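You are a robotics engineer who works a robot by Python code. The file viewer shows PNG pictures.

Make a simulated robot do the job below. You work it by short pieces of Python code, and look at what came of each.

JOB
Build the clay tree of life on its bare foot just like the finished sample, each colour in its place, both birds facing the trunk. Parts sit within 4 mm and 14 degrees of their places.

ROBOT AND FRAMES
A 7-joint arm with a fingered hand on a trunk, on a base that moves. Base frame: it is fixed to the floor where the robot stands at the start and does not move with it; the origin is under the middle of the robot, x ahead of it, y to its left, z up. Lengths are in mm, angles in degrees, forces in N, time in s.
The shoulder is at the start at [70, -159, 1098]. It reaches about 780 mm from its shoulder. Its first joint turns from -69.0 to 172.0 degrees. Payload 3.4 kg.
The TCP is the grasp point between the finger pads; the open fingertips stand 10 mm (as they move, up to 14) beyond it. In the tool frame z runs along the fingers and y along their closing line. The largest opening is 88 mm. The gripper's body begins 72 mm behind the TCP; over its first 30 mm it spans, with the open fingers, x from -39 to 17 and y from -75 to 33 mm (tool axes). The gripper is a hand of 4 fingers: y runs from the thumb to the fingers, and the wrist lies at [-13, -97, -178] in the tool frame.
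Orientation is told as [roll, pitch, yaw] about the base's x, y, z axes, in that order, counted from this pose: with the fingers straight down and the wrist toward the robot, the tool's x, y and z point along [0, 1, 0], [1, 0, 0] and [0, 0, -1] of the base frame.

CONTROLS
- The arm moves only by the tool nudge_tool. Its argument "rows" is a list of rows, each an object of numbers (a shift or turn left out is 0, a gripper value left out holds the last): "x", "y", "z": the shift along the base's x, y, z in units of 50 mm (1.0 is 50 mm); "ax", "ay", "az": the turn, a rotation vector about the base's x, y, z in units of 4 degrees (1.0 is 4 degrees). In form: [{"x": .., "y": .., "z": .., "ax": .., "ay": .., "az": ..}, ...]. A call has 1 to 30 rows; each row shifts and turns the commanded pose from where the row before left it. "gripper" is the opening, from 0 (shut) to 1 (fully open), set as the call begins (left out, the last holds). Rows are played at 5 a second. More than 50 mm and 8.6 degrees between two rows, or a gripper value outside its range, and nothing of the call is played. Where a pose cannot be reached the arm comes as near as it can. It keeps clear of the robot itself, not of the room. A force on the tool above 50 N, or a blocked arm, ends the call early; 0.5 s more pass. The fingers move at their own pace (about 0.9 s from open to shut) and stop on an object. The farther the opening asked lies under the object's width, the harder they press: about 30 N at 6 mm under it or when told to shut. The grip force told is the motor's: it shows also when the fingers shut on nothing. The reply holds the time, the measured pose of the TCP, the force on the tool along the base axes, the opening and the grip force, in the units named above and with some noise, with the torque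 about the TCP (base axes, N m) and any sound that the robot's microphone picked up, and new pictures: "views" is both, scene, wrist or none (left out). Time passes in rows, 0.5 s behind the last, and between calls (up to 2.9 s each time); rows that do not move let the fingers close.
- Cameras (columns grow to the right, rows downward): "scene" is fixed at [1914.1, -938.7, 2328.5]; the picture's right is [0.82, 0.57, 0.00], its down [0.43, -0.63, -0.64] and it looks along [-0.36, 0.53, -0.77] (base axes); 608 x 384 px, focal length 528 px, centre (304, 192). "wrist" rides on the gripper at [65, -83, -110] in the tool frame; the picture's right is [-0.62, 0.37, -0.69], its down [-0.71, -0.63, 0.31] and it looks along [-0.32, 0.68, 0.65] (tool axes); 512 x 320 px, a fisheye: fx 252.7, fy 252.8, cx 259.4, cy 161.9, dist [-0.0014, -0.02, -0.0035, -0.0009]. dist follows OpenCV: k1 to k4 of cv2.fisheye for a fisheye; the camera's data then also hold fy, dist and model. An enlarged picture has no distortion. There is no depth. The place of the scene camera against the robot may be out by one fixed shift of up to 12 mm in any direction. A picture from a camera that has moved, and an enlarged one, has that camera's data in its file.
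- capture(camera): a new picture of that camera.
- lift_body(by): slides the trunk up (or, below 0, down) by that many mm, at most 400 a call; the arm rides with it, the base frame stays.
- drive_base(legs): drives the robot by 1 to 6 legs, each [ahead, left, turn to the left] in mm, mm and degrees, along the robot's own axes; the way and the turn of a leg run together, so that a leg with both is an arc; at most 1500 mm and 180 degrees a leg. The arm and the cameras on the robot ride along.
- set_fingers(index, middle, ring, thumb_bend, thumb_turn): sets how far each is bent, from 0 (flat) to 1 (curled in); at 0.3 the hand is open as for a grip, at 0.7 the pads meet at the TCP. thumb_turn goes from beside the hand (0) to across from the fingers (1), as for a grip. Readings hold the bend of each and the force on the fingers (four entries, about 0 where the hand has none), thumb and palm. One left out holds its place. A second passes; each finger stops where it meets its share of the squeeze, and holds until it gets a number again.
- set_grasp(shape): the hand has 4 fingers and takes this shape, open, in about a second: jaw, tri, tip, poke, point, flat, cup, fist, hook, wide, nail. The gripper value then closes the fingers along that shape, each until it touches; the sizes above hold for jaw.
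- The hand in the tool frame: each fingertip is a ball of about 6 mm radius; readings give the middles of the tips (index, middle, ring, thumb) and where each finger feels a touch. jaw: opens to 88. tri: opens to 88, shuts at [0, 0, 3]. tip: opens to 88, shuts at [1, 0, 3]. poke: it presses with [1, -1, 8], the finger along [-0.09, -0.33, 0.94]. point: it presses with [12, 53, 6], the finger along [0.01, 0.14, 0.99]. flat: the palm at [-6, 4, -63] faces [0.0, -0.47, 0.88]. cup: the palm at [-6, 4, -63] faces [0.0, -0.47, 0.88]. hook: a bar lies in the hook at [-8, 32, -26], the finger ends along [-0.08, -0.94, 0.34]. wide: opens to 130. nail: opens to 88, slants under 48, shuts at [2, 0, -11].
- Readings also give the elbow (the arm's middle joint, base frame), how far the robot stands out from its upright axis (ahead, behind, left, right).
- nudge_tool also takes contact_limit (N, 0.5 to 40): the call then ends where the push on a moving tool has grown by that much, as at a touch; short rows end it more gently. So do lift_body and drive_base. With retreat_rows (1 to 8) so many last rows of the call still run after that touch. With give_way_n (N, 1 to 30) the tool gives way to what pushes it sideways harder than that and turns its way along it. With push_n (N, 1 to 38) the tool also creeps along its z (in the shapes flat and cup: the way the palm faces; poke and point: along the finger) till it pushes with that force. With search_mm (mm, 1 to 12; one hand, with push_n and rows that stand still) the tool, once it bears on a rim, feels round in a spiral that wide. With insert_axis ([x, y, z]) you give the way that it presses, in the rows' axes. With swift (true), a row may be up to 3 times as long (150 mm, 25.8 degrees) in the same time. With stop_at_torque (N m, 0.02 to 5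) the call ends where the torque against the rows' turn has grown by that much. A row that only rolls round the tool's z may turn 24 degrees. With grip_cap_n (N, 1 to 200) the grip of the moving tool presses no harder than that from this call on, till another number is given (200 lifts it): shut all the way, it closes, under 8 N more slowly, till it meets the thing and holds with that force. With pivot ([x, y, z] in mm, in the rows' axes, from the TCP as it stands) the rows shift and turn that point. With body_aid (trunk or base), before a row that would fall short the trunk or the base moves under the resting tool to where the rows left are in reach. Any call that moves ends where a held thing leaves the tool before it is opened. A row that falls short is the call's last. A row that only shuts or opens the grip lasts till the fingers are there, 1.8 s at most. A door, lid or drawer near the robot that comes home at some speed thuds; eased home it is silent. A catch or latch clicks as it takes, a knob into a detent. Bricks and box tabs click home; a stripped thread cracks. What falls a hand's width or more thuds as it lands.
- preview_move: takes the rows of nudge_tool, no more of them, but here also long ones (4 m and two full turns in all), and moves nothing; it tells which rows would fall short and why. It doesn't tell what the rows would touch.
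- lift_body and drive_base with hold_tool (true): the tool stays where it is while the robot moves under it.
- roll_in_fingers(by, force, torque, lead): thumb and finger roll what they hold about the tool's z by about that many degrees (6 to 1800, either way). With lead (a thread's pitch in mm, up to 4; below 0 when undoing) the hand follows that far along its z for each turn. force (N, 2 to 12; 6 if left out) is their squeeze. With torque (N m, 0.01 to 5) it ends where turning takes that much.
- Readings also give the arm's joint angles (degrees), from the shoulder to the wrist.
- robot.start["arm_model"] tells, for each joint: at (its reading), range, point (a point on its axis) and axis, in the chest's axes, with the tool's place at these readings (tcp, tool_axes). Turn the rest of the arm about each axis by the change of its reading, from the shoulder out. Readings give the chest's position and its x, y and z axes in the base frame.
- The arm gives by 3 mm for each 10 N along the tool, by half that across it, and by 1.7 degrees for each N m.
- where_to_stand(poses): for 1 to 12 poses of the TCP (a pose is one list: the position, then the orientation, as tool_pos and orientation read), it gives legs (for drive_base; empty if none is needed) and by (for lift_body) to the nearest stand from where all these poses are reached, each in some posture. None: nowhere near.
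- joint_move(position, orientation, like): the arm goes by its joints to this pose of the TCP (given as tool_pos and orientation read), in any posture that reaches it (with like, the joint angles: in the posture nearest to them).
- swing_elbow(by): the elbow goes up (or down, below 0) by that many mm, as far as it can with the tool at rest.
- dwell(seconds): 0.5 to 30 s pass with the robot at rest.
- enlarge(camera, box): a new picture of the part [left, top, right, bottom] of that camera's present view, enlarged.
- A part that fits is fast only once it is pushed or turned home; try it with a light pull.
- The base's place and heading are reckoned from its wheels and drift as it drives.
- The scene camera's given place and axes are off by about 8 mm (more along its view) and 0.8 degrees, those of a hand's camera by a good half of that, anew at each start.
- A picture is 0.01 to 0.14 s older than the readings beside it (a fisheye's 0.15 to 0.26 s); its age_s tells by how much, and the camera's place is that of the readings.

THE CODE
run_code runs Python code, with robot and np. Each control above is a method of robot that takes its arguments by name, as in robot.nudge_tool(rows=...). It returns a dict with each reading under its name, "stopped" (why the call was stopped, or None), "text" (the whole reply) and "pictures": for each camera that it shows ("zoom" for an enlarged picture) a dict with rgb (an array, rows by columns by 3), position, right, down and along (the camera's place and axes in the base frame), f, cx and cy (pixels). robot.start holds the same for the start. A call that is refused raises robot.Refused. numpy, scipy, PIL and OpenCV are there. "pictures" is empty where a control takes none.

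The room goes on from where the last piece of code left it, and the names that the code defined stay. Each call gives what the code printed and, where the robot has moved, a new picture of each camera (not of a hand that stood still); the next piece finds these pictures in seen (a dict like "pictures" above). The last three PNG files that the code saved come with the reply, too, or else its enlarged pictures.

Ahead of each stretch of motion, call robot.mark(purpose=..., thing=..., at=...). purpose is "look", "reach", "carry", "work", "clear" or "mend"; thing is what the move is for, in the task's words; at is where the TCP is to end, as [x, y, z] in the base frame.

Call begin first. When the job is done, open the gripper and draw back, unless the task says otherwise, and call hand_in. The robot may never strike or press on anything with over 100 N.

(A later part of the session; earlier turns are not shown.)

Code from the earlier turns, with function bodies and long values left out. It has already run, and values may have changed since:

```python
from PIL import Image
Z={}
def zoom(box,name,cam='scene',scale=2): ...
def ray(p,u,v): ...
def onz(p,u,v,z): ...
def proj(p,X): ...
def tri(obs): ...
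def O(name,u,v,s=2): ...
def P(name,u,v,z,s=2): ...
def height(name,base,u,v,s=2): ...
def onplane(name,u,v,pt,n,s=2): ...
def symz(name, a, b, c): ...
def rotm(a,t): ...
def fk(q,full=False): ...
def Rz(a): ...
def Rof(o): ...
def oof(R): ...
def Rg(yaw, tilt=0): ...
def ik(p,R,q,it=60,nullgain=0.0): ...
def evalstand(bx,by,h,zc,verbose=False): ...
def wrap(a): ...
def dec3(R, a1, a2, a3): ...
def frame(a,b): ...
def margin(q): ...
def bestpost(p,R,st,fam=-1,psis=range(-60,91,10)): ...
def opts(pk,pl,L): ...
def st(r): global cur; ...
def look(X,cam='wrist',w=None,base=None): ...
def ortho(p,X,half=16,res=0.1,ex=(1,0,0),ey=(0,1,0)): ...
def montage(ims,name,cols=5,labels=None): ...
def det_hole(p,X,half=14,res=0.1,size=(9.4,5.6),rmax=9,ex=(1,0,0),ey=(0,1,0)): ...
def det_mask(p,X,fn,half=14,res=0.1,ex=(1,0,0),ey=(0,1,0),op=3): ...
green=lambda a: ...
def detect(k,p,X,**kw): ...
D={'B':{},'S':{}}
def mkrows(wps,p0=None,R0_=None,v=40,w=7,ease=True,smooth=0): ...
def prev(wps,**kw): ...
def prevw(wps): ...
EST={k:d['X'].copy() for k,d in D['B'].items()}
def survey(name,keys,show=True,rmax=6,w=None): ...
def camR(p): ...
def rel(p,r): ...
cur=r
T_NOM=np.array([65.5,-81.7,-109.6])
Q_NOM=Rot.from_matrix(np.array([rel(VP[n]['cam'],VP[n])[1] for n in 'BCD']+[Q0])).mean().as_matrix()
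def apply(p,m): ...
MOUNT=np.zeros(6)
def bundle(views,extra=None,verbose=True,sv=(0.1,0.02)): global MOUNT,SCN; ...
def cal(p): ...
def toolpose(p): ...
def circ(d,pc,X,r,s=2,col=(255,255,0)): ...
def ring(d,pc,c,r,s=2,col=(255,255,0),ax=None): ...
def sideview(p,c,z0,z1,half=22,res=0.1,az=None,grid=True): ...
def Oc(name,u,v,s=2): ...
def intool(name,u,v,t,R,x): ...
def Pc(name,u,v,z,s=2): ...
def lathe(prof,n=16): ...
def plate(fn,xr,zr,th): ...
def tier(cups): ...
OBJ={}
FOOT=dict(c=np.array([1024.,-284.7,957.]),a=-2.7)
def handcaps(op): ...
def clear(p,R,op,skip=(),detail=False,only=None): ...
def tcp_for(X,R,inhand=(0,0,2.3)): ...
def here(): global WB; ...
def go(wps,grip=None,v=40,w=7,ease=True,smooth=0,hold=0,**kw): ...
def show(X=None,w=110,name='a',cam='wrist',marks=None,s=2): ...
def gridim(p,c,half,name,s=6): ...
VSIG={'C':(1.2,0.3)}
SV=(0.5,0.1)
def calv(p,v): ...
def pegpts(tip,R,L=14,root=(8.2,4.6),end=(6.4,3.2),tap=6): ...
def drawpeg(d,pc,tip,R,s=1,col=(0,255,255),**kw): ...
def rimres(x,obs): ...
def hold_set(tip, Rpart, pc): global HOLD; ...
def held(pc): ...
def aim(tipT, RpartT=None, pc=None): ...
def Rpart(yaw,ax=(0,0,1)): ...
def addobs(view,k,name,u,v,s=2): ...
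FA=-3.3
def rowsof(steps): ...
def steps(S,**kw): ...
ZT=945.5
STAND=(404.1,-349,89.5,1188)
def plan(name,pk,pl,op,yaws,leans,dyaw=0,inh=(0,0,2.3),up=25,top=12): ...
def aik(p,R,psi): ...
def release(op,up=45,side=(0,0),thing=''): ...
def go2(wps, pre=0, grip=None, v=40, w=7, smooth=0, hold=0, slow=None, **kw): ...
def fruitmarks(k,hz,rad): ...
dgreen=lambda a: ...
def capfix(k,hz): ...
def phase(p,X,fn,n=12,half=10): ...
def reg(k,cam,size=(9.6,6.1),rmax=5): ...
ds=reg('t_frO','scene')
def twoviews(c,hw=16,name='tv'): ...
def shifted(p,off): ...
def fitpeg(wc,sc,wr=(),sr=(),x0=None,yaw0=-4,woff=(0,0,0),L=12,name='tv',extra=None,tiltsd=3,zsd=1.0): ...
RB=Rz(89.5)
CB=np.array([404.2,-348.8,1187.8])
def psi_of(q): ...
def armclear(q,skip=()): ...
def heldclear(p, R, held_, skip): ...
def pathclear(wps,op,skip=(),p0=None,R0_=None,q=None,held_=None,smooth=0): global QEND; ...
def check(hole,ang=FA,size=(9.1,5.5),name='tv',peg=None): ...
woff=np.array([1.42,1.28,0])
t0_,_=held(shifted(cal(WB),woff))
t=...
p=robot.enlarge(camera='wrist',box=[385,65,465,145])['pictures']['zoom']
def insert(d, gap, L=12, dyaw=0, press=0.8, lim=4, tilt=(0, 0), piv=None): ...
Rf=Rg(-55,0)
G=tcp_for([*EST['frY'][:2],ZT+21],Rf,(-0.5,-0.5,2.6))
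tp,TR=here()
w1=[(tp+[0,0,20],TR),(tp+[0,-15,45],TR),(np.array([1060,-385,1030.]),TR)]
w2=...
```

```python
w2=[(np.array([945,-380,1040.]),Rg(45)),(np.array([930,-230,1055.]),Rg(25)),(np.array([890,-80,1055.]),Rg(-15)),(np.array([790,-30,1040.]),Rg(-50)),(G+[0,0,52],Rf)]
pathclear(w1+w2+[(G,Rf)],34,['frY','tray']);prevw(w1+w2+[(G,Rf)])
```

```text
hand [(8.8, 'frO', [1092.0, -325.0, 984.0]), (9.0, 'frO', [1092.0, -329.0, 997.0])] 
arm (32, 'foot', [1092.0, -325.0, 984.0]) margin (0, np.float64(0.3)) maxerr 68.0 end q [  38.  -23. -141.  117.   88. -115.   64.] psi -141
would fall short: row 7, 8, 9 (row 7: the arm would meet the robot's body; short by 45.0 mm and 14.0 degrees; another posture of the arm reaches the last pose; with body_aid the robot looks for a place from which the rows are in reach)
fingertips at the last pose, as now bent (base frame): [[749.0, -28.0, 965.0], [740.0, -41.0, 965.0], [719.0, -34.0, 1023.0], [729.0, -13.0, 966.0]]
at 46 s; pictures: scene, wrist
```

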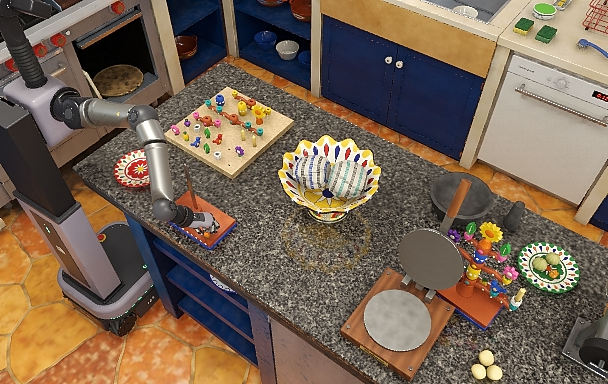

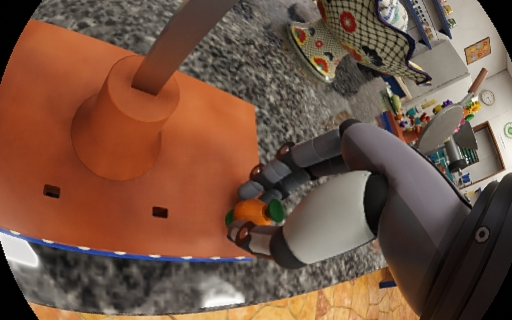

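```python
def table(p,R,psis=range(-60,91,15),mn=3):
    for psi in psis:
        print(psi,[(q.round().astype(int).tolist(),int(margin(q))) for q,el in aik(RB.T@(np.array(p)-CB),RB.T@R,psi) if margin(q)>mn])
for y,l in[(-55,0),(-15,0),(60,15),(90,15)]:
    print('yaw',y,'lean',l);table(tcp_for([738.4,-24.4,966.5],Rg(y,l)),Rg(y,l))
for k,X in[('frY',[738.4,-24.4,966.5]),('frP',[688,38.4,958.5])]:
  for l in(-15,0,15):
    print(k,l,[(y,float(clear(tcp_for(X,Rg(y,l)),Rg(y,l),32,[k,'tray'])[0]),int(bestpost(tcp_for(X,Rg(y,l)),Rg(y,l),STAND,0,range(-60,61,20))[0][0])) for y in range(-90,151,15)])
```

```text
yaw -55 lean 0
-60 []
-45 []
-30 [([135, -13, -30, 117, 0, -48, 124], 9)]
-15 [([141, -2, -22, 117, 161, 50, -39], 3), ([141, -2, -22, 117, -19, -50, 141], 21)]
0 [([145, 11, -15, 117, 144, 56, -26], 19), ([145, 11, -15, 117, -36, -56, 154], 17)]
15 [([147, 24, -8, 117, 131, 65, -15], 22), ([147, 24, -8, 117, -49, -65, 165], 6)]
30 [([148, 36, -1, 117, 120, 75, -7], 21)]
45 [([148, 49, 7, 117, 111, 86, -2], 22)]
60 [([142, 62, 19, 117, 103, 98, 2], 16)]
75 [([-55, 107, -137, 117, 95, 111, 4], 4), ([125, 73, 43, 117, 95, 111, 4], 4)]
90 []
yaw -15 lean 0
-60 []
-45 []
-30 [([142, -18, -26, 132, 158, 20, -66], 4), ([142, -18, -26, 132, -22, -20, 114], 4)]
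-15 [([147, -5, -19, 132, 127, 28, -40], 17), ([147, -5, -19, 132, -53, -28, 140], 17)]
0 [([151, 8, -14, 132, 111, 40, -28], 18), ([151, 8, -14, 132, -69, -40, 152], 18)]
15 [([154, 22, -9, 132, 101, 53, -23], 16), ([154, 22, -9, 132, -79, -53, 157], 15)]
30 [([156, 36, -4, 132, 93, 66, -21], 14), ([156, 36, -4, 132, -87, -66, 159], 13)]
45 [([156, 49, 1, 132, 86, 80, -21], 13), ([156, 49, 1, 132, -94, -80, 159], 13)]
60 [([155, 63, 8, 132, 80, 93, -23], 15), ([155, 63, 8, 132, -100, -93, 157], 14)]
75 [([144, 77, 24, 132, 73, 106, -26], 8), ([144, 77, 24, 132, -107, -106, 154], 8)]
90 []
yaw 60 lean 15
-60 []
-45 []
-30 []
-15 []
0 []
15 []
30 []
45 []
60 []
75 []
90 []
yaw 90 lean 15
-60 [([113, -5, -66, 131, -70, 91, 57], 18), ([113, -5, -66, 131, 110, -91, -123], 18)]
-45 [([125, 2, -60, 131, -76, 78, 54], 24), ([125, 2, -60, 131, 104, -78, -126], 24)]
-30 [([137, 9, -55, 131, -82, 65, 51], 25), ([137, 9, -55, 131, 98, -65, -129], 25)]
-15 [([149, 18, -52, 131, -88, 52, 50], 21), ([149, 18, -52, 131, 92, -52, -130], 21)]
0 [([160, 26, -51, 131, -96, 38, 50], 9), ([160, 26, -51, 131, 84, -38, -130], 9)]
15 []
30 [([7, 137, 125, 131, -133, 13, 76], 10), ([7, 137, 125, 131, 47, -13, -104], 10)]
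45 [([25, 129, 118, 131, 153, 10, 144], 11), ([25, 129, 118, 131, -27, -10, -35], 17)]
60 [([46, 124, 106, 131, -67, -21, -1], 22)]
75 [([72, 122, 91, 131, -81, -34, 7], 24)]
90 [([97, 124, 75, 131, -89, -47, 9], 23)]
frY -15 [(-90, 9.3, 30), (-75, 10.2, 29), (-60, 12.1, 30), (-45, 7.3, 28), (-30, 0.9, 26), (-15, 0.0, 24), (0, -2.3, 21), (15, -2.2, 19), (30, 2.5, 9), (45, 9.9, 0), (60, 5.1, -99), (75, 4.6, -99), (90, 6.9, -99), (105, 7.8, 0), (120, 11.4, 9), (135, 2.0, 20), (150, -7.3, 26)]
frY 0 [(-90, 9.9, 23), (-75, 12.2, 24), (-60, 15.6, 22), (-45, 10.6, 23), (-30, 4.2, 21), (-15, -1.7, 19), (0, -2.2, 12), (15, -0.3, 3), (30, 5.9, -99), (45, 10.9, -99), (60, 7.5, -99), (75, 5.4, 0), (90, 6.8, 8), (105, 6.0, 18), (120, 9.5, 25), (135, 5.3, 27), (150, -3.4, 28)]
frY 15 [(-90, 3.9, 28), (-75, 5.7, 26), (-60, 10.2, 25), (-45, 7.7, 22), (-30, 0.5, 15), (-15, -2.3, 3), (0, -2.2, -99), (15, 0.2, -99), (30, 0.1, -99), (45, 4.8, -99), (60, 0.4, 1), (75, 2.9, 12), (90, 6.3, 25), (105, 3.8, 29), (120, 6.5, 30), (135, 8.5, 31), (150, -0.1, 34)]
frP -15 [(-90, -7.1, 25), (-75, -3.1, 24), (-60, 3.5, 31), (-45, 3.1, 30), (-30, -2.3, 33), (-15, -1.9, 32), (0, -0.3, 33), (15, 1.8, 31), (30, -0.6, 28), (45, -7.8, 22), (60, -7.5, 13), (75, -7.0, 7), (90, -7.0, 6), (105, -2.3, 9), (120, 6.0, 15), (135, 13.0, 25), (150, 11.1, 29)]
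frP 0 [(-90, -4.8, 26), (-75, 1.8, 28), (-60, 9.1, 29), (-45, 7.5, 32), (-30, 0.9, 33), (-15, -0.7, 31), (0, -0.1, 27), (15, -0.6, 25), (30, 4.9, 16), (45, -4.2, 10), (60, -6.2, 8), (75, -7.3, 10), (90, -6.7, 15), (105, -6.6, 24), (120, 2.8, 27), (135, 5.4, 29), (150, 6.1, 31)]
frP 15 [(-90, -1.3, 26), (-75, 2.8, 28), (-60, 3.5, 33), (-45, 6.1, 32), (-30, 3.6, 32), (-15, -0.2, 28), (0, -0.1, 16), (15, -3.0, 7), (30, 0.9, 3), (45, -0.7, 3), (60, -7.2, 7), (75, -6.8, 16), (90, -6.9, 28), (105, -6.8, 31), (120, -2.9, 33), (135, -2.7, 34), (150, -2.1, 34)]
at 46 s; pictures: none, as the robot has not moved
```

```python
Rf=Rg(-58,0);G=tcp_for([*EST['frY'][:2],ZT+21],Rf,(-0.5,-0.5,2.6))
w2=[(np.array([960,-390,1040.]),Rg(35)),(np.array([945,-320,1050.]),Rg(-10)),(np.array([920,-210,1050.]),Rg(-58)),(np.array([790,-60,1035.]),Rg(-58)),(G+[0,0,52],Rf)]
pathclear(w1+w2+[(G,Rf)],34,['frY','tray']);prevw(w1+w2+[(G,Rf)])
Gp=tcp_for([688,38.4,958.5],Rg(-55));Hp=tcp_for(EST['h3']+[0,0,13],Rg(-55));H2=tcp_for(EST['h2']+[0,0,21],Rf)
prevw(w1+w2+[(G,Rf),(G+[0,0,55],Rf),(np.array([920,-230,1040.]),Rf),(H2+[0,0,50],Rf),(H2,Rf),(H2+[0,0,60],Rf),(np.array([920,-230,1040.]),Rf),(Gp+[0,0,60],Rg(-55)),(Gp,Rg(-55))])
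for l in(-15,0,15,30):print(l,[(y,float(clear(tcp_for(EST['h3']+[0,0,13],Rg(y,l)),Rg(y,l),32,['frP'])[0])) for y in range(-105,61,15)])
```

```text
hand [(8.8, 'frO', [1092.0, -325.0, 984.0]), (9.0, 'frO', [1092.0, -329.0, 997.0])] 
arm (32, 'foot', [1092.0, -325.0, 984.0]) margin (0, np.float64(0.5)) maxerr 36.4 end q [  40.  -23. -139.  116.   87. -115.   67.] psi -140
would fall short: row 7, 8, 9 (row 7: the arm would meet the robot's body; short by 52.0 mm and 0.0 degrees; another posture of the arm reaches the last pose; with body_aid the robot looks for a place from which the rows are in reach)
fingertips at the last pose, as now bent (base frame): [[749.0, -29.0, 965.0], [739.0, -41.0, 965.0], [719.0, -33.0, 1023.0], [729.0, -13.0, 966.0]]
would fall short: row 7, 8, 9, 10, 16, 17 (row 7: the arm would meet the robot's body; short by 52.0 mm and 0.0 degrees; another posture of the arm reaches the last pose; with body_aid the robot looks for a place from which the rows are in reach)
fingertips at the last pose, as now bent (base frame): [[698.0, 35.0, 956.0], [689.0, 22.0, 957.0], [668.0, 29.0, 1014.0], [678.0, 50.0, 957.0]]
-15 [(-105, 4.7), (-90, -0.2), (-75, -13.0), (-60, -25.1), (-45, -33.3), (-30, -38.0), (-15, -27.9), (0, -15.4), (15, -2.2), (30, 1.0), (45, 1.1), (60, -1.7)]
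0 [(-105, -16.4), (-90, -28.6), (-75, -36.8), (-60, -38.6), (-45, -28.0), (-30, -15.0), (-15, -3.7), (0, -1.8), (15, -2.9), (30, 2.3), (45, 4.6), (60, 4.8)]
15 [(-105, -22.1), (-90, -27.5), (-75, -19.7), (-60, -9.1), (-45, -5.5), (-30, 0.8), (-15, -1.6), (0, -2.1), (15, -6.1), (30, -3.9), (45, -1.0), (60, -5.2)]
30 [(-105, -11.7), (-90, -9.9), (-75, -12.5), (-60, -8.4), (-45, -3.4), (-30, 1.8), (-15, 0.2), (0, -2.2), (15, -5.8), (30, -8.7), (45, -4.0), (60, -8.1)]
at 46 s; pictures: scene, wrist
```

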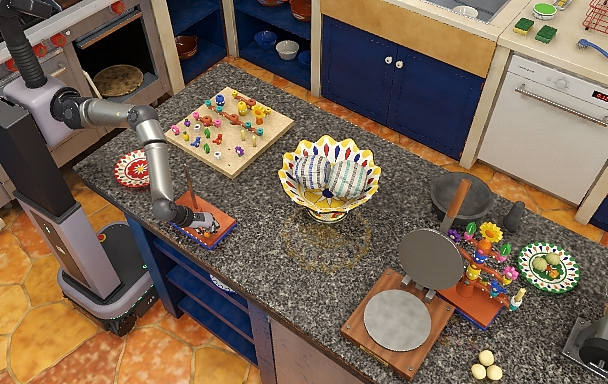

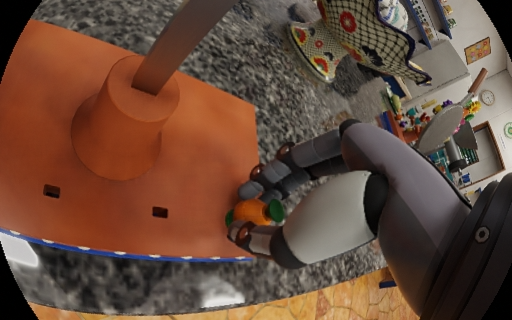

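```python
def posts(p,R,psis=range(-75,61,5)):
    return [(q,psi) for psi in psis for q,el in aik(RB.T@(np.array(p)-CB),RB.T@R,psi) if margin(q)>4]
def jpath(qa,qb,op,skip=(),held_=None,n=24,verbose=True):
    oh=[];oa=[];P_=[];tl=[];ohh=[]
    for a in np.linspace(0,1,n):
        q=np.array(qa)*(1-a)+np.array(qb)*a;x,R=fk(q);p=RB@x+CB;R=RB@R;P_.append(p);tl.append(np.degrees(np.arccos(-R[2,2])))
        c=clear(p,R,op,skip);oh.append((float(c[0]),c[1],p.round().tolist()));c=armclear(q,skip);oa.append((round(float(c[0])),c[1]))
        if held_:c=heldclear(p,R,held_,skip);ohh.append((round(float(c[0])),c[1]))
    P_=np.array(P_);d=P_[-1]-P_[0];d/=np.linalg.norm(d);E=P_-P_[0];dev=np.linalg.norm(E-np.outer(E@d,d),axis=1).max()
    if verbose:print('joint path: hand',min(oh),'arm',min(oa),'held',min(ohh) if ohh else None,'dev',round(dev),'zmin',round(P_[:,2].min()),'zmax',round(P_[:,2].max()),'max tilt',round(max(tl)),'dq',(np.array(qb)-qa).round())
    return min(oh)[0],dev
print('H2');table(H2+[0,0,30],Rf,range(-75,16,15))
print('G+55');table(G+[0,0,55],Rf,range(-30,31,10))
w2=[(np.array([950,-385,1040.]),Rg(40)),(np.array([925,-260,1065.]),Rg(15))]
pathclear(w1+w2,34,['frY','tray']);qa=QEND.copy()
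for q,psi in posts(G+[0,0,55],Rf,[-10,0]): print(psi,q.round());jpath(qa,q,34)
```

```text
H2
-75 [([103, 26, -87, 113, -106, 41, -166], 5), ([103, 26, -87, 113, 74, -41, 14], 49)]
-60 [([118, 27, -85, 113, -122, 29, -157], 14), ([118, 27, -85, 113, 58, -29, 23], 49)]
-45 [([132, 28, -84, 113, -150, 21, -136], 14), ([132, 28, -84, 113, 30, -21, 44], 38)]
-30 [([146, 30, -83, 113, -13, -19, 80], 23)]
-15 [([161, 31, -83, 113, 132, 25, -71], 8), ([161, 31, -83, 113, -48, -25, 109], 8)]
0 []
15 []
G+55
-30 [([143, -15, -33, 116, -1, -58, 122], 8)]
-20 [([147, -7, -27, 116, -12, -59, 132], 15)]
-10 [([150, 1, -21, 116, 158, 61, -39], 5), ([150, 1, -21, 116, -22, -61, 141], 19)]
0 [([153, 9, -17, 116, 149, 65, -30], 15), ([153, 9, -17, 116, -31, -65, 150], 16)]
10 [([155, 17, -12, 116, 140, 70, -23], 14), ([155, 17, -12, 116, -40, -70, 157], 14)]
20 [([157, 26, -8, 116, 133, 75, -17], 12), ([157, 26, -8, 116, -47, -75, 163], 8)]
30 [([158, 34, -3, 116, 126, 82, -11], 12), ([158, 34, -3, 116, -54, -82, 169], 3)]
hand [(8.8, 'frO', [1092.0, -325.0, 984.0]), (9.0, 'frO', [1092.0, -329.0, 997.0])] 
arm (32, 'foot', [1092.0, -325.0, 984.0]) margin (21, np.float64(0.0)) maxerr 0.0 end q [ 121.   18. -102.  133.  106.  -67.  -91.] psi -63
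-10 [150.   1. -21. 116. 158.  61. -39.]
code58:7: RuntimeWarning: invalid value encountered in arccos
  q=np.array(qa)*(1-a)+np.array(qb)*a;x,R=fk(q);p=RB@x+CB;R=RB@R;P_.append(p);tl.append(np.degrees(np.arccos(-R[2,2])))
Traceback (most recent call last):
  File "code58", line 17, in <module>
    for q,psi in posts(G+[0,0,55],Rf,[-10,0]): print(psi,q.round());jpath(qa,q,34)
                                                                    ~~~~~^^^^^^^^^
  File "code58", line 11, in jpath
    if verbose:print('joint path: hand',min(oh),'arm',min(oa),'held',min(ohh) if ohh else None,'dev',round(dev),'zmin',round(P_[:,2].min()),'zmax',round(P_[:,2].max()),'max tilt',round(max(tl)),'dq',(np.array(qb)-qa).round())
                                                                                                                                                                                   ~~~~~^^^^^^^^^
ValueError: cannot convert float NaN to integer
at 46 s; pictures: none, as the robot has not moved
```

```python
def jpath(qa,qb,op,skip=(),held_=None,n=24,verbose=True):
    oh=[];oa=[];P_=[];tl=[];ohh=[]
    for a in np.linspace(0,1,n):
        q=np.array(qa)*(1-a)+np.array(qb)*a;x,R=fk(q);p=RB@x+CB;R=RB@R;P_.append(p);tl.append(np.degrees(np.arccos(np.clip(-R[2,2],-1,1))))
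        c=clear(p,R,op,skip);oh.append((float(c[0]),c[1],p.round().tolist()));c=armclear(q,skip);oa.append((round(float(c[0])),c[1]))
        if held_:c=heldclear(p,R,held_,skip);ohh.append((round(float(c[0])),c[1]))
    P_=np.array(P_);d=P_[-1]-P_[0];d/=np.linalg.norm(d);E=P_-P_[0];dev=np.linalg.norm(E-np.outer(E@d,d),axis=1).max()
    if verbose:print('joint path: hand',min(oh),'arm',min(oa),'held',min(ohh) if ohh else None,'dev',round(dev),'zmin',round(P_[:,2].min()),'zmax',round(P_[:,2].max()),'max tilt',round(max(tl)),'dq',(np.array(qb)-qa).round())
    return min(oh)[0],dev
for end in [(np.array([925,-260,1065.]),Rg(15)),(np.array([930,-200,1075.]),Rg(30))]:
    w2=[(np.array([950,-385,1040.]),Rg(40)),end]
    pathclear(w1+w2,34,['frY','tray']);qa=QEND.copy()
    for q,psi in posts(G+[0,0,65],Rf,[-10,5]): print(psi,q.round());jpath(qa,q,34)
```

```text
hand [(8.8, 'frO', [1092.0, -325.0, 984.0]), (9.0, 'frO', [1092.0, -329.0, 997.0])] 
arm (32, 'foot', [1092.0, -325.0, 984.0]) margin (21, np.float64(0.0)) maxerr 0.0 end q [ 121.   18. -102.  133.  106.  -67.  -91.] psi -63
-10 [152.   0. -22. 116. 158.  63. -40.]
joint path: hand (1.9, 'leaf2', [870.0, -62.0, 996.0]) arm (115, 'foot') held None dev 115 zmin 992 zmax 1065 max tilt 8 dq [ 31. -18.  80. -17.  52. 130.  51.]
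-10 [152.   0. -22. 116. -22. -63. 140.]
joint path: hand (28.3, 'frY', [729.0, -60.0, 1015.0]) arm (115, 'foot') held None dev 90 zmin 991 zmax 1065 max tilt 58 dq [  31.  -18.   80.  -17. -128.    5.  231.]
5 [156.  12. -14. 116. 145.  69. -27.]
joint path: hand (-6.3, 'birdB', [816.0, -47.0, 983.0]) arm (108, 'birdB') held None dev 122 zmin 956 zmax 1065 max tilt 6 dq [ 35.  -6.  87. -17.  39. 136.  63.]
5 [156.  12. -14. 116. -35. -69. 153.]
joint path: hand (27.6, 'flP', [723.0, -70.0, 1011.0]) arm (108, 'birdB') held None dev 119 zmin 986 zmax 1065 max tilt 67 dq [  35.   -6.   87.  -17. -141.   -1.  243.]
hand [(8.6, 'frO', [1092.0, -325.0, 984.0]), (9.0, 'frO', [1092.0, -329.0, 996.0])] 
arm (32, 'foot', [1092.0, -325.0, 984.0]) margin (23, np.float64(0.0)) maxerr 0.0 end q [121.  13. -99. 129. 104. -71. -94.] psi -62
-10 [152.   0. -22. 116. 158.  63. -40.]
joint path: hand (3.7, 'leaf2', [872.0, -43.0, 1004.0]) arm (113, 'foot') held None dev 110 zmin 1002 zmax 1075 max tilt 10 dq [ 31. -13.  77. -13.  54. 133.  54.]
-10 [152.   0. -22. 116. -22. -63. 140.]
joint path: hand (29.0, 'flP', [723.0, -70.0, 1011.0]) arm (113, 'foot') held None dev 85 zmin 999 zmax 1075 max tilt 59 dq [  31.  -13.   77.  -13. -126.    8.  234.]
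5 [156.  12. -14. 116. 145.  69. -27.]
joint path: hand (-6.6, 'leaf2', [871.0, -57.0, 970.0]) arm (110, 'foot') held None dev 118 zmin 967 zmax 1075 max tilt 8 dq [ 35.  -1.  85. -13.  41. 139.  66.]
5 [156.  12. -14. 116. -35. -69. 153.]
joint path: hand (27.8, 'flP', [724.0, -68.0, 1013.0]) arm (110, 'foot') held None dev 114 zmin 997 zmax 1075 max tilt 67 dq [  35.   -1.   85.  -13. -139.    2.  246.]
at 46 s; pictures: none, as the robot has not moved
```

```python
w2=[(np.array([950,-385,1040.]),Rg(45)),(np.array([925,-270,1060.]),Rg(40))]
pathclear(w1+w2,34,['frY','tray']);qa=QEND.copy()
for M,y in[([880,-40,1065],20),([860,-20,1065],0),([830,-10,1065],-20)]:
    for q,psi in posts(M,Rg(y),[0,15]):
        if abs(q[6]-qa[6])>150:continue
        print('---',M,y,psi,q.round(),round(margin(q)));jpath(qa,q,34)
        pathclear([(G+[0,0,55],Rf),(G,Rf)],34,['frY','tray'],p0=M,R0_=Rg(y),q=q)
```

```text
hand [(8.6, 'frO', [1092.0, -325.0, 984.0]), (8.9, 'frO', [1092.0, -329.0, 996.0])] 
arm (32, 'foot', [1092.0, -325.0, 984.0]) margin (22, np.float64(0.0)) maxerr 0.0 end q [ 127.   29. -106.  127.  101.  -82. -115.] psi -59
--- [830, -10, 1065] -20 0 [163.  10. -29. 118. 127.  48. -62.] 7
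joint path: hand (19.7, 'leaf2', [893.0, -46.0, 1009.0]) arm (86, 'foot') held None dev 105 zmin 980 zmax 1065 max tilt 5 dq [ 36. -19.  77.  -9.  26. 130.  53.]
hand [(13.9, 'birdB', [739.0, -25.0, 969.0]), (20.0, 'birdB', [739.0, -25.0, 983.0])] 
arm (114, 'frP', [739.0, -25.0, 969.0]) margin (9, np.float64(0.0)) maxerr 0.0 end q [144.  11. -15. 116. 146.  57. -25.] psi 0
at 46 s; pictures: none, as the robot has not moved
```

```python
w2=[(np.array([950,-385,1040.]),Rg(40)),(np.array([935,-300,1055.]),Rg(0)),(np.array([915,-220,1060.]),Rg(-58))]
pathclear(w1+w2,34,['frY','tray']);qa=QEND.copy();prevw(w1+w2)
for dz in(55,70):
  for q,psi in posts(G+[0,0,dz],Rf,[-20,-10]):
    if q[5]<0:print('---',dz,psi,q.round(),round(margin(q)));jpath(qa,q,34)
```

```text
hand [(8.9, 'frO', [1092.0, -325.0, 984.0]), (9.0, 'frO', [1092.0, -329.0, 997.0])] 
arm (32, 'foot', [1092.0, -325.0, 984.0]) margin (19, np.float64(0.0)) maxerr 0.0 end q [ 96.   1. -97. 123.  65. -59.  28.] psi -88
every row is in reach
fingertips at the last pose, as now bent (base frame): [[925.0, -224.0, 1056.0], [915.0, -237.0, 1056.0], [895.0, -229.0, 1114.0], [905.0, -208.0, 1057.0]]
--- 55 -20 [147.  -7. -27. 116. -12. -59. 132.] 16
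joint path: hand (12.0, 'frY', [753.0, -65.0, 1002.0]) arm (121, 'birdB') held None dev 72 zmin 980 zmax 1060 max tilt 17 dq [ 51.  -8.  70.  -6. -77.   0. 104.]
--- 55 -10 [150.   1. -21. 116. -22. -61. 141.] 20
joint path: hand (11.0, 'frY', [747.0, -58.0, 1005.0]) arm (108, 'birdB') held None dev 89 zmin 974 zmax 1060 max tilt 21 dq [ 55.  -0.  75.  -6. -87.  -2. 113.]
--- 70 -20 [149.  -8. -27. 116. -12. -61. 131.] 15
joint path: hand (21.4, 'frY', [752.0, -63.0, 1014.0]) arm (129, 'birdB') held None dev 74 zmin 986 zmax 1060 max tilt 18 dq [ 53.  -9.  70.  -7. -77.  -2. 103.]
--- 70 -10 [153.  -0. -22. 116. -22. -63. 140.] 17
joint path: hand (21.2, 'frY', [748.0, -71.0, 1010.0]) arm (116, 'birdB') held None dev 90 zmin 979 zmax 1060 max tilt 22 dq [ 57.  -1.  75.  -7. -86.  -4. 112.]
at 46 s; pictures: scene, wrist
```

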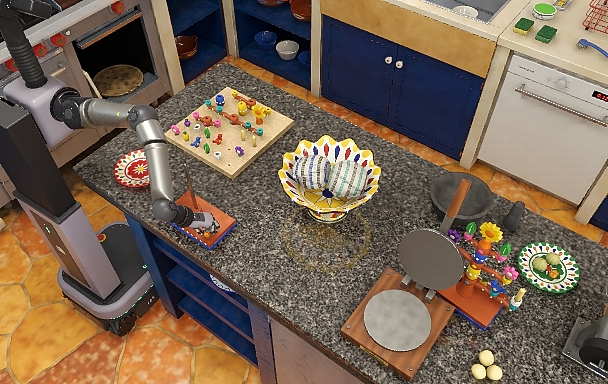

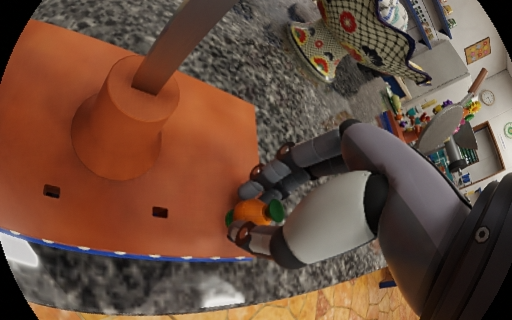

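```python
w2=[(np.array([955,-388,1050.]),Rg(38)),(np.array([930,-290,1085.]),Rg(-5))]
pathclear(w1+w2,34,['frY','tray'])
robot.mark(purpose='clear',thing='orange fruit',at=[930,-290,1085])
r=go2(w1+w2,pre=2,grip=0.37,smooth=1)
qa=np.array(cur['joint angles']);print('psi',psi_of(qa))
for dz in(65,80):
  for q,psi in posts(G+[0,0,dz],Rf,[-20,-10]):
    if q[5]<0:print('---',dz,psi,q.round(),round(margin(q)));jpath(qa,q,34)
show(EST['h3']+[0,0,15],cam='scene',w=75,name='b');
```

```text
hand [(8.9, 'frO', [1092.0, -325.0, 984.0]), (9.0, 'frO', [1092.0, -329.0, 997.0])] 
arm (32, 'foot', [1092.0, -325.0, 984.0]) margin (22, np.float64(0.0)) maxerr 0.0 end q [ 116.   17. -106.  133.  102.  -62.  -69.] psi -69
stop: None | t 50.5 pos [928.7, -290.8, 1083.6] ori [-0.3, -0.3, -4.7] F [0.0, 0.1, 0.0] open 31.7 grip 0.1
   q [120.2, 15.4, -105.8, 133.8, 100.3, -57.3, -71.0] elbow [663.6, -59.2, 1325.1] base [404.1, -348.1, 89.5] chest [404.4, -347.6, 1187.7]
   rows 15 exact [927.77, -289.04, 1084.86] aim-exact [2.23, -0.96, 0.14] [0.4, 0.27, -0.3]
psi -64.39344528651891
--- 65 -20 [148.  -8. -27. 116. -12. -60. 131.] 15
joint path: hand (25.4, 'frY', [737.0, -64.0, 1012.0]) arm (122, 'foot') held None dev 62 zmin 995 zmax 1087 max tilt 44 dq [  28.  -23.   79.  -18. -112.   -3.  202.]
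--- 65 -10 [152.   0. -22. 116. -22. -63. 140.] 18
joint path: hand (25.4, 'frY', [734.0, -59.0, 1015.0]) arm (119, 'foot') held None dev 82 zmin 987 zmax 1087 max tilt 49 dq [  32.  -15.   84.  -18. -122.   -5.  211.]
--- 80 -20 [150.  -8. -27. 116. -12. -62. 130.] 15
joint path: hand (34.1, 'foot', [927.0, -290.0, 1087.0]) arm (122, 'foot') held None dev 65 zmin 1002 zmax 1087 max tilt 45 dq [  30.  -24.   78.  -18. -112.   -5.  201.]
--- 80 -10 [154.  -1. -22. 116. -21. -65. 139.] 16
joint path: hand (34.1, 'foot', [927.0, -290.0, 1087.0]) arm (119, 'foot') held None dev 84 zmin 993 zmax 1087 max tilt 50 dq [  34.  -16.   84.  -18. -122.   -8.  210.]
at 51 s; pictures: scene, wrist, b.png
```

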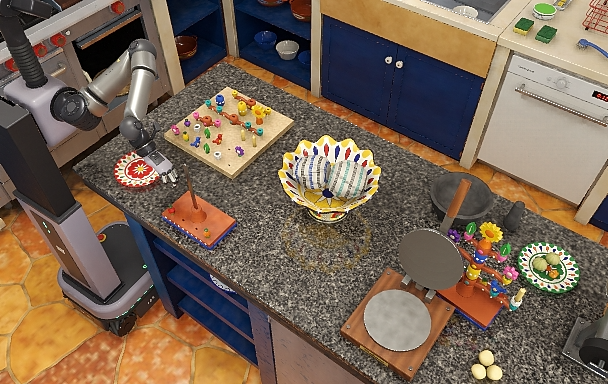

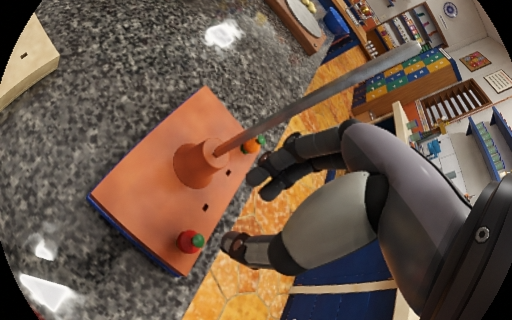

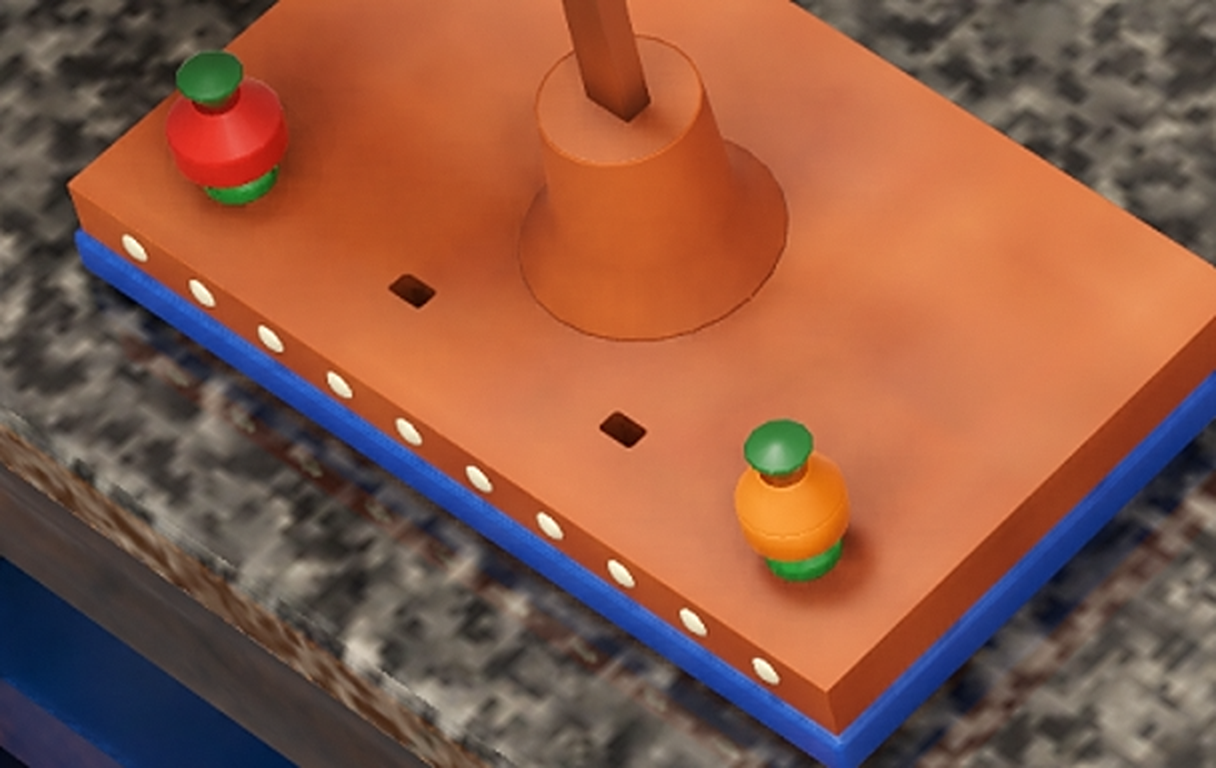

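```python
EST['t_frO']=ds['X'].copy();D['S']['t_frO']=ds
survey('H',['h2','h3','t_frO'],show=False)
Z['wr2']=look(np.array([1017.6,-282,1201.5]),w=50,base=cal(WB));Image.fromarray(Z['wr2']['rgb']).resize((1024,1024),Image.LANCZOS).save('wr2.png')
def jmove(p,R,q):
    r=st(robot.joint_move(position=[float(x) for x in p],orientation=[float(x) for x in oof(R)],like=[float(x) for x in q]));e,_=here();print('   aim-exact',(p-e).round(2).tolist(),'psi',round(psi_of(np.array(r['joint angles']))));return r
q=[q for q,psi in posts(G+[0,0,68],Rf,[-18]) if q[5]<0][0];jpath(qa,q,34)
robot.mark(purpose='reach',thing='yellow fruit',at=G.round().tolist())
r=jmove(G+[0,0,68],Rf,q)
prevw([(G,Rf),(G+[0,0,50],Rf),(np.array([900,-200,1040.]),Rf),(H2+[0,0,50],Rf),(H2,Rf)])
```

```text
taken  [851.2, -216.3, 1193.6]
h2 [-0.5  1.1  0. ] -4.7 [9.4 5.9]
h3 [-0.   0.3  0. ] -4.3 [9.3 5.9]
t_frO [0.7 4.3 0. ] -4.1 [9.6 6. ]
joint path: hand (27.6, 'frY', [735.0, -65.0, 1014.0]) arm (121, 'foot') held None dev 67 zmin 995 zmax 1087 max tilt 45 dq [  29.  -22.   80.  -18. -114.   -4.  204.]
stop: None | t 54.5 pos [739.9, -23.1, 1038.1] ori [-0.1, -0.1, -58.0] F [0.9, -0.4, 0.2] open 31.7 grip 0.0
   q [150.4, -5.5, -25.1, 116.0, -15.1, -61.6, 134.3] elbow [549.8, -119.9, 1419.1] base [404.1, -348.1, 89.6] chest [404.0, -347.3, 1187.9]
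   aim-exact [-0.79, -1.07, -0.9] psi -17
every row is in reach
fingertips at the last pose, as now bent (base frame): [[1001.0, -336.0, 968.0], [989.0, -344.0, 967.0], [962.0, -327.0, 1018.0], [971.0, -302.0, 969.0]]
at 55 s; pictures: scene, wrist, wr2.png
```

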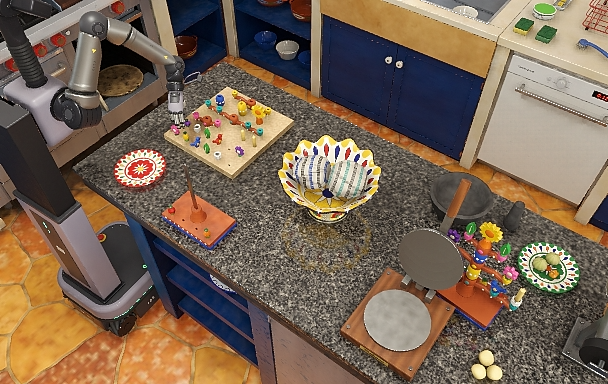

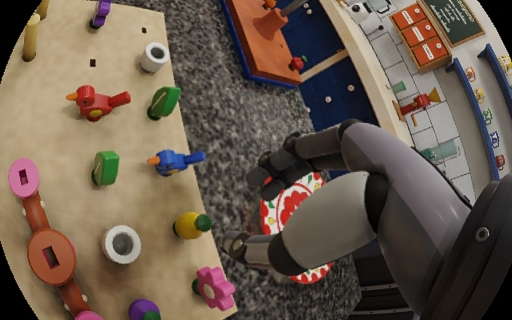

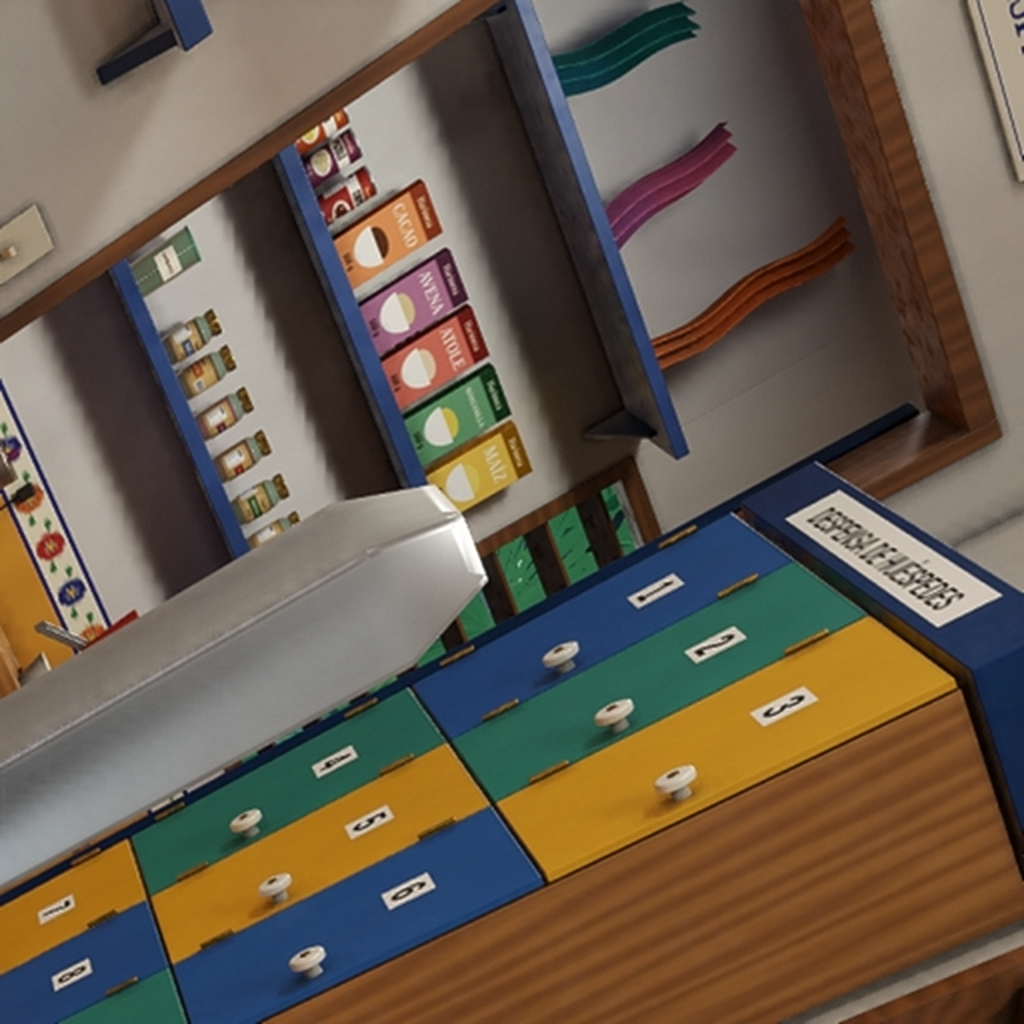

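```python
r=robot.dwell(seconds=0.5);cur=r;here()
survey('I',['pinkE','pinkH','t_frR','t_frO','frY'],show=True)
VSIG['H']=(1.5,0.4)
for k in('frY',):
    if abs(D['I'][k]['dims'][0]-D['I'][k]['dims'][1])>0.8:D['I'].pop(k)
bundle(['B','C','D','E','F','G','H','I','S'],sv=SV)
print('cam in tool',T_NOM+Q_NOM@MOUNT[:3])
PI={k:look(OBJ[k][1]+[0,0,20],w=75,base=cal(WB)) for k in('birdB','birdR','leaf1','leaf2','cup1','cup2','flP','flV')}
montage([PI[k]['rgb'] for k in PI],'m2',4,list(PI))
```

```text
taken  [752.2, 80.5, 1147.4]
pinkE [1.3 1.6 0. ] 7.5 [9.1 5.5]
pinkH [1.2 1.5 0. ] 6.6 [12.9  7.7]
t_frR [0.9 2.  0. ] -3.8 [9.6 6.1]
t_frO [1.4 1.3 0. ] -3.6 [9.6 6.1]
frY [1.2 0.7 0. ] -44.7 [13.5 13.4]
mount [-0.78, 0.69, 4.03, 0.18, -0.09, 0.25] sd [1.01, 0.58, 0.99, 0.13, 0.09, 0.12]
scene [-39.85, 18.67, -24.37, 0.26, 0.74, 1.29]
B rms 0.04 max 0.08 [0.11, 0.2, -0.15, -0.04, 0.01, -0.01]
C rms 0.04 max 0.06 [-0.36, 0.63, 0.1, -0.01, -0.16, -0.16]
D rms 0.04 max 0.06 [-0.24, -0.01, -0.63, -0.01, -0.02, 0.02]
E rms 0.02 max 0.02 [0.62, -0.39, 0.13, -0.0, 0.02, 0.05]
F rms 0.03 max 0.04 [-0.78, 0.12, 0.36, 0.02, -0.06, -0.02]
G rms 0.01 max 0.02 [0.2, -0.2, 0.11, 0.05, 0.03, -0.01]
H rms 0.05 max 0.08 [-0.06, 0.24, 1.41, 0.11, 0.09, -0.56]
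I rms 0.04 max 0.05 [0.07, 0.14, 0.04, -0.0, 0.03, 0.02]
S rms 0.10 max 0.16 [0.0]
beadB [718.3 205.5 988. ] [0.7 0.6 1.5]
beadY [ 828.6  207.4 1000.9] [0.6 0.6 1.5]
frO [954.6 -39.7 980.8] [0.7 0.5 1.6]
frP [689.   39.6 974.5] [10.1  7.  27.4]
frR [904.9  24.  978.6] [0.5 0.5 1.7]
frY [739.1 -24.3 985.3] [0.4 0.4 1.5]
h1 [ 934.1 -317.5  950.3] [0.8 0.7 1.7]
h2 [ 983.9 -320.6  950.3] [1.  0.8 1.7]
h3 [1043.8 -324.5  950.3] [1.1 0.9 1.7]
h4 [1093.6 -327.5  950.3] [1.1 1.  1.7]
pinkE [798.7  93.9 980. ] [0.4 0.4 1.5]
pinkH [749.1  88.  976.1] [0.4 0.4 1.5]
pinkW [699.5  82.2 980. ] [0.5 0.5 1.5]
t_frO [954.6 -39.9 946. ] [0.6 0.5 1.5]
t_frR [905.   23.8 945.9] [0.5 0.5 1.5]
tealE [903.9 145.3 980. ] [0.5 0.6 1.5]
tealEE [963.7 140.4 980. ] [0.5 0.7 1.5]
tealH [829.3 151.4 976. ] [0.5 0.5 1.5]
tealW [754.6 157.5 980. ] [0.6 0.5 1.5]
tealWW [694.9 162.3 980. ] [0.6 0.5 1.5]
yelE [920.7 254.2 980. ] [0.7 0.8 1.5]
yelH [832.9 260.4 976. ] [0.7 0.7 1.5]
yelW [745.3 266.5 980. ] [0.8 0.7 1.5]
cam in tool [  64.2  -79.7 -106.2]
at 55 s; pictures: scene, wrist, m.png
```

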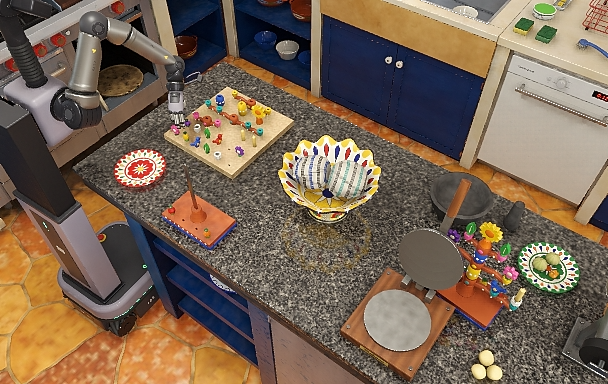

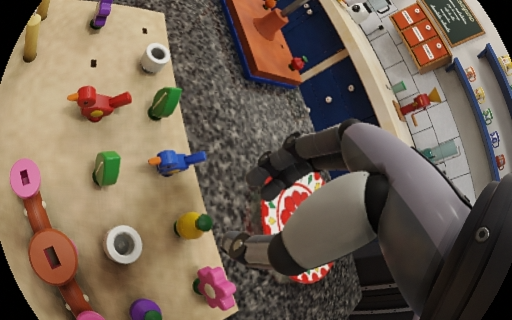

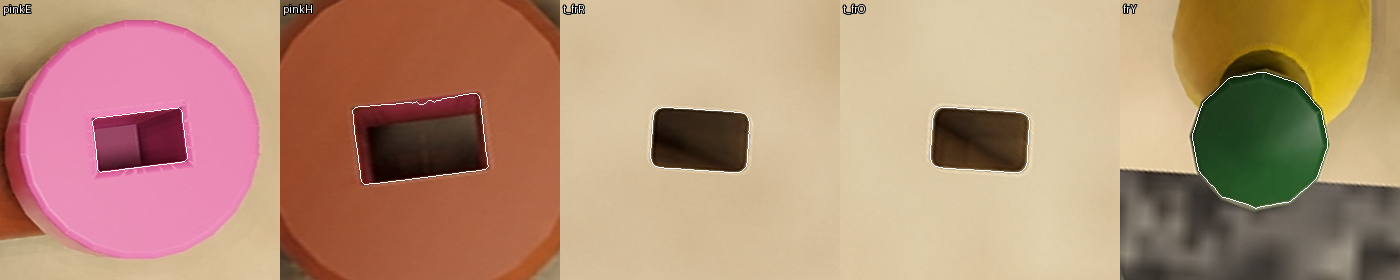

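```python
ZT=946.0;ZF=950.0;TA=-4.1
gx=Rz(TA)@[54.0,0,0];gy=Rz(TA)@[0,60.0,0];g0=np.array([954.6,-39.9,ZT])-5*gx
SLOT={k:g0+i*gx for i,k in enumerate(['flP','frY','birdB','leaf2','cup2','frO'])};SLOT.update({k:g0+gy+i*gx for i,k in enumerate(['frP','cup1','leaf1','birdR','frR','flV'])})
for k,X in SLOT.items():
    print(k,X);EST['t_'+k]=X.copy()
    if k not in('frR','frO'):OBJ[k]=(OBJ[k][0],X.copy(),OBJ[k][2])
for k,e in dict(pink='pinkH',teal='tealH',yel='yelH',beadY='beadY',beadB='beadB').items():OBJ[k]=(OBJ[k][0],np.array([*EST[e][:2],ZT]),OBJ[k][2])
FA=-3.55
for k,h in(('frR','h1'),('frO','h4')):OBJ[k]=('fruit',EST[h].copy(),0)
FOOT['c']=(EST['h2']+EST['h3'])/2+Rz(FA)@[0,40,0];OBJ['foot']=('foot',FOOT['c'],FA);print(FOOT,Pc('f1',594,459,ZF))
G=tcp_for([*EST['frY'][:2],ZT+21],Rf,(-0.7,-0.5,2.6))
r=go2([(G+[0,0,28],Rf)],slow=([(G,Rf)],14),hold=2)
c,d=capfix('frY',21)
show(marks=fruitmarks('frY',21,11));
```

```text
flP [685.3 -20.6 946. ]
frY [739.2 -24.5 946. ]
birdB [793.  -28.3 946. ]
leaf2 [846.9 -32.2 946. ]
cup2 [900.7 -36.  946. ]
frO [954.6 -39.9 946. ]
frP [689.6  39.3 946. ]
cup1 [743.4  35.4 946. ]
leaf1 [797.3  31.5 946. ]
birdR [851.2  27.7 946. ]
frR [905.   23.8 946. ]
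flV [958.9  19.9 946. ]
{'c': array([1016.3, -282.6,  950.3]), 'a': -2.7} [1016.6 -283.1  950. ]
stop: None | t 56.5 pos [739.0, -25.3, 969.3] ori [-0.2, -0.1, -58.0] F [-0.5, -0.1, -0.3] open 31.7 grip 0.1
   q [139.7, -3.3, -23.6, 115.9, -14.4, -51.8, 138.6] elbow [558.9, -82.2, 1383.3] base [404.1, -348.1, 89.5] chest [404.2, -347.1, 1187.6]
   rows 7 exact [740.4, -22.28, 970.6] aim-exact [-0.43, -2.12, -1.0] [0.15, -0.11, 0.03]
cap off [1.4 4.9 0. ] [13.3 11.1] in tool [ 1.6 -2.3  3.6]
at 57 s; pictures: scene, wrist, a.png
```

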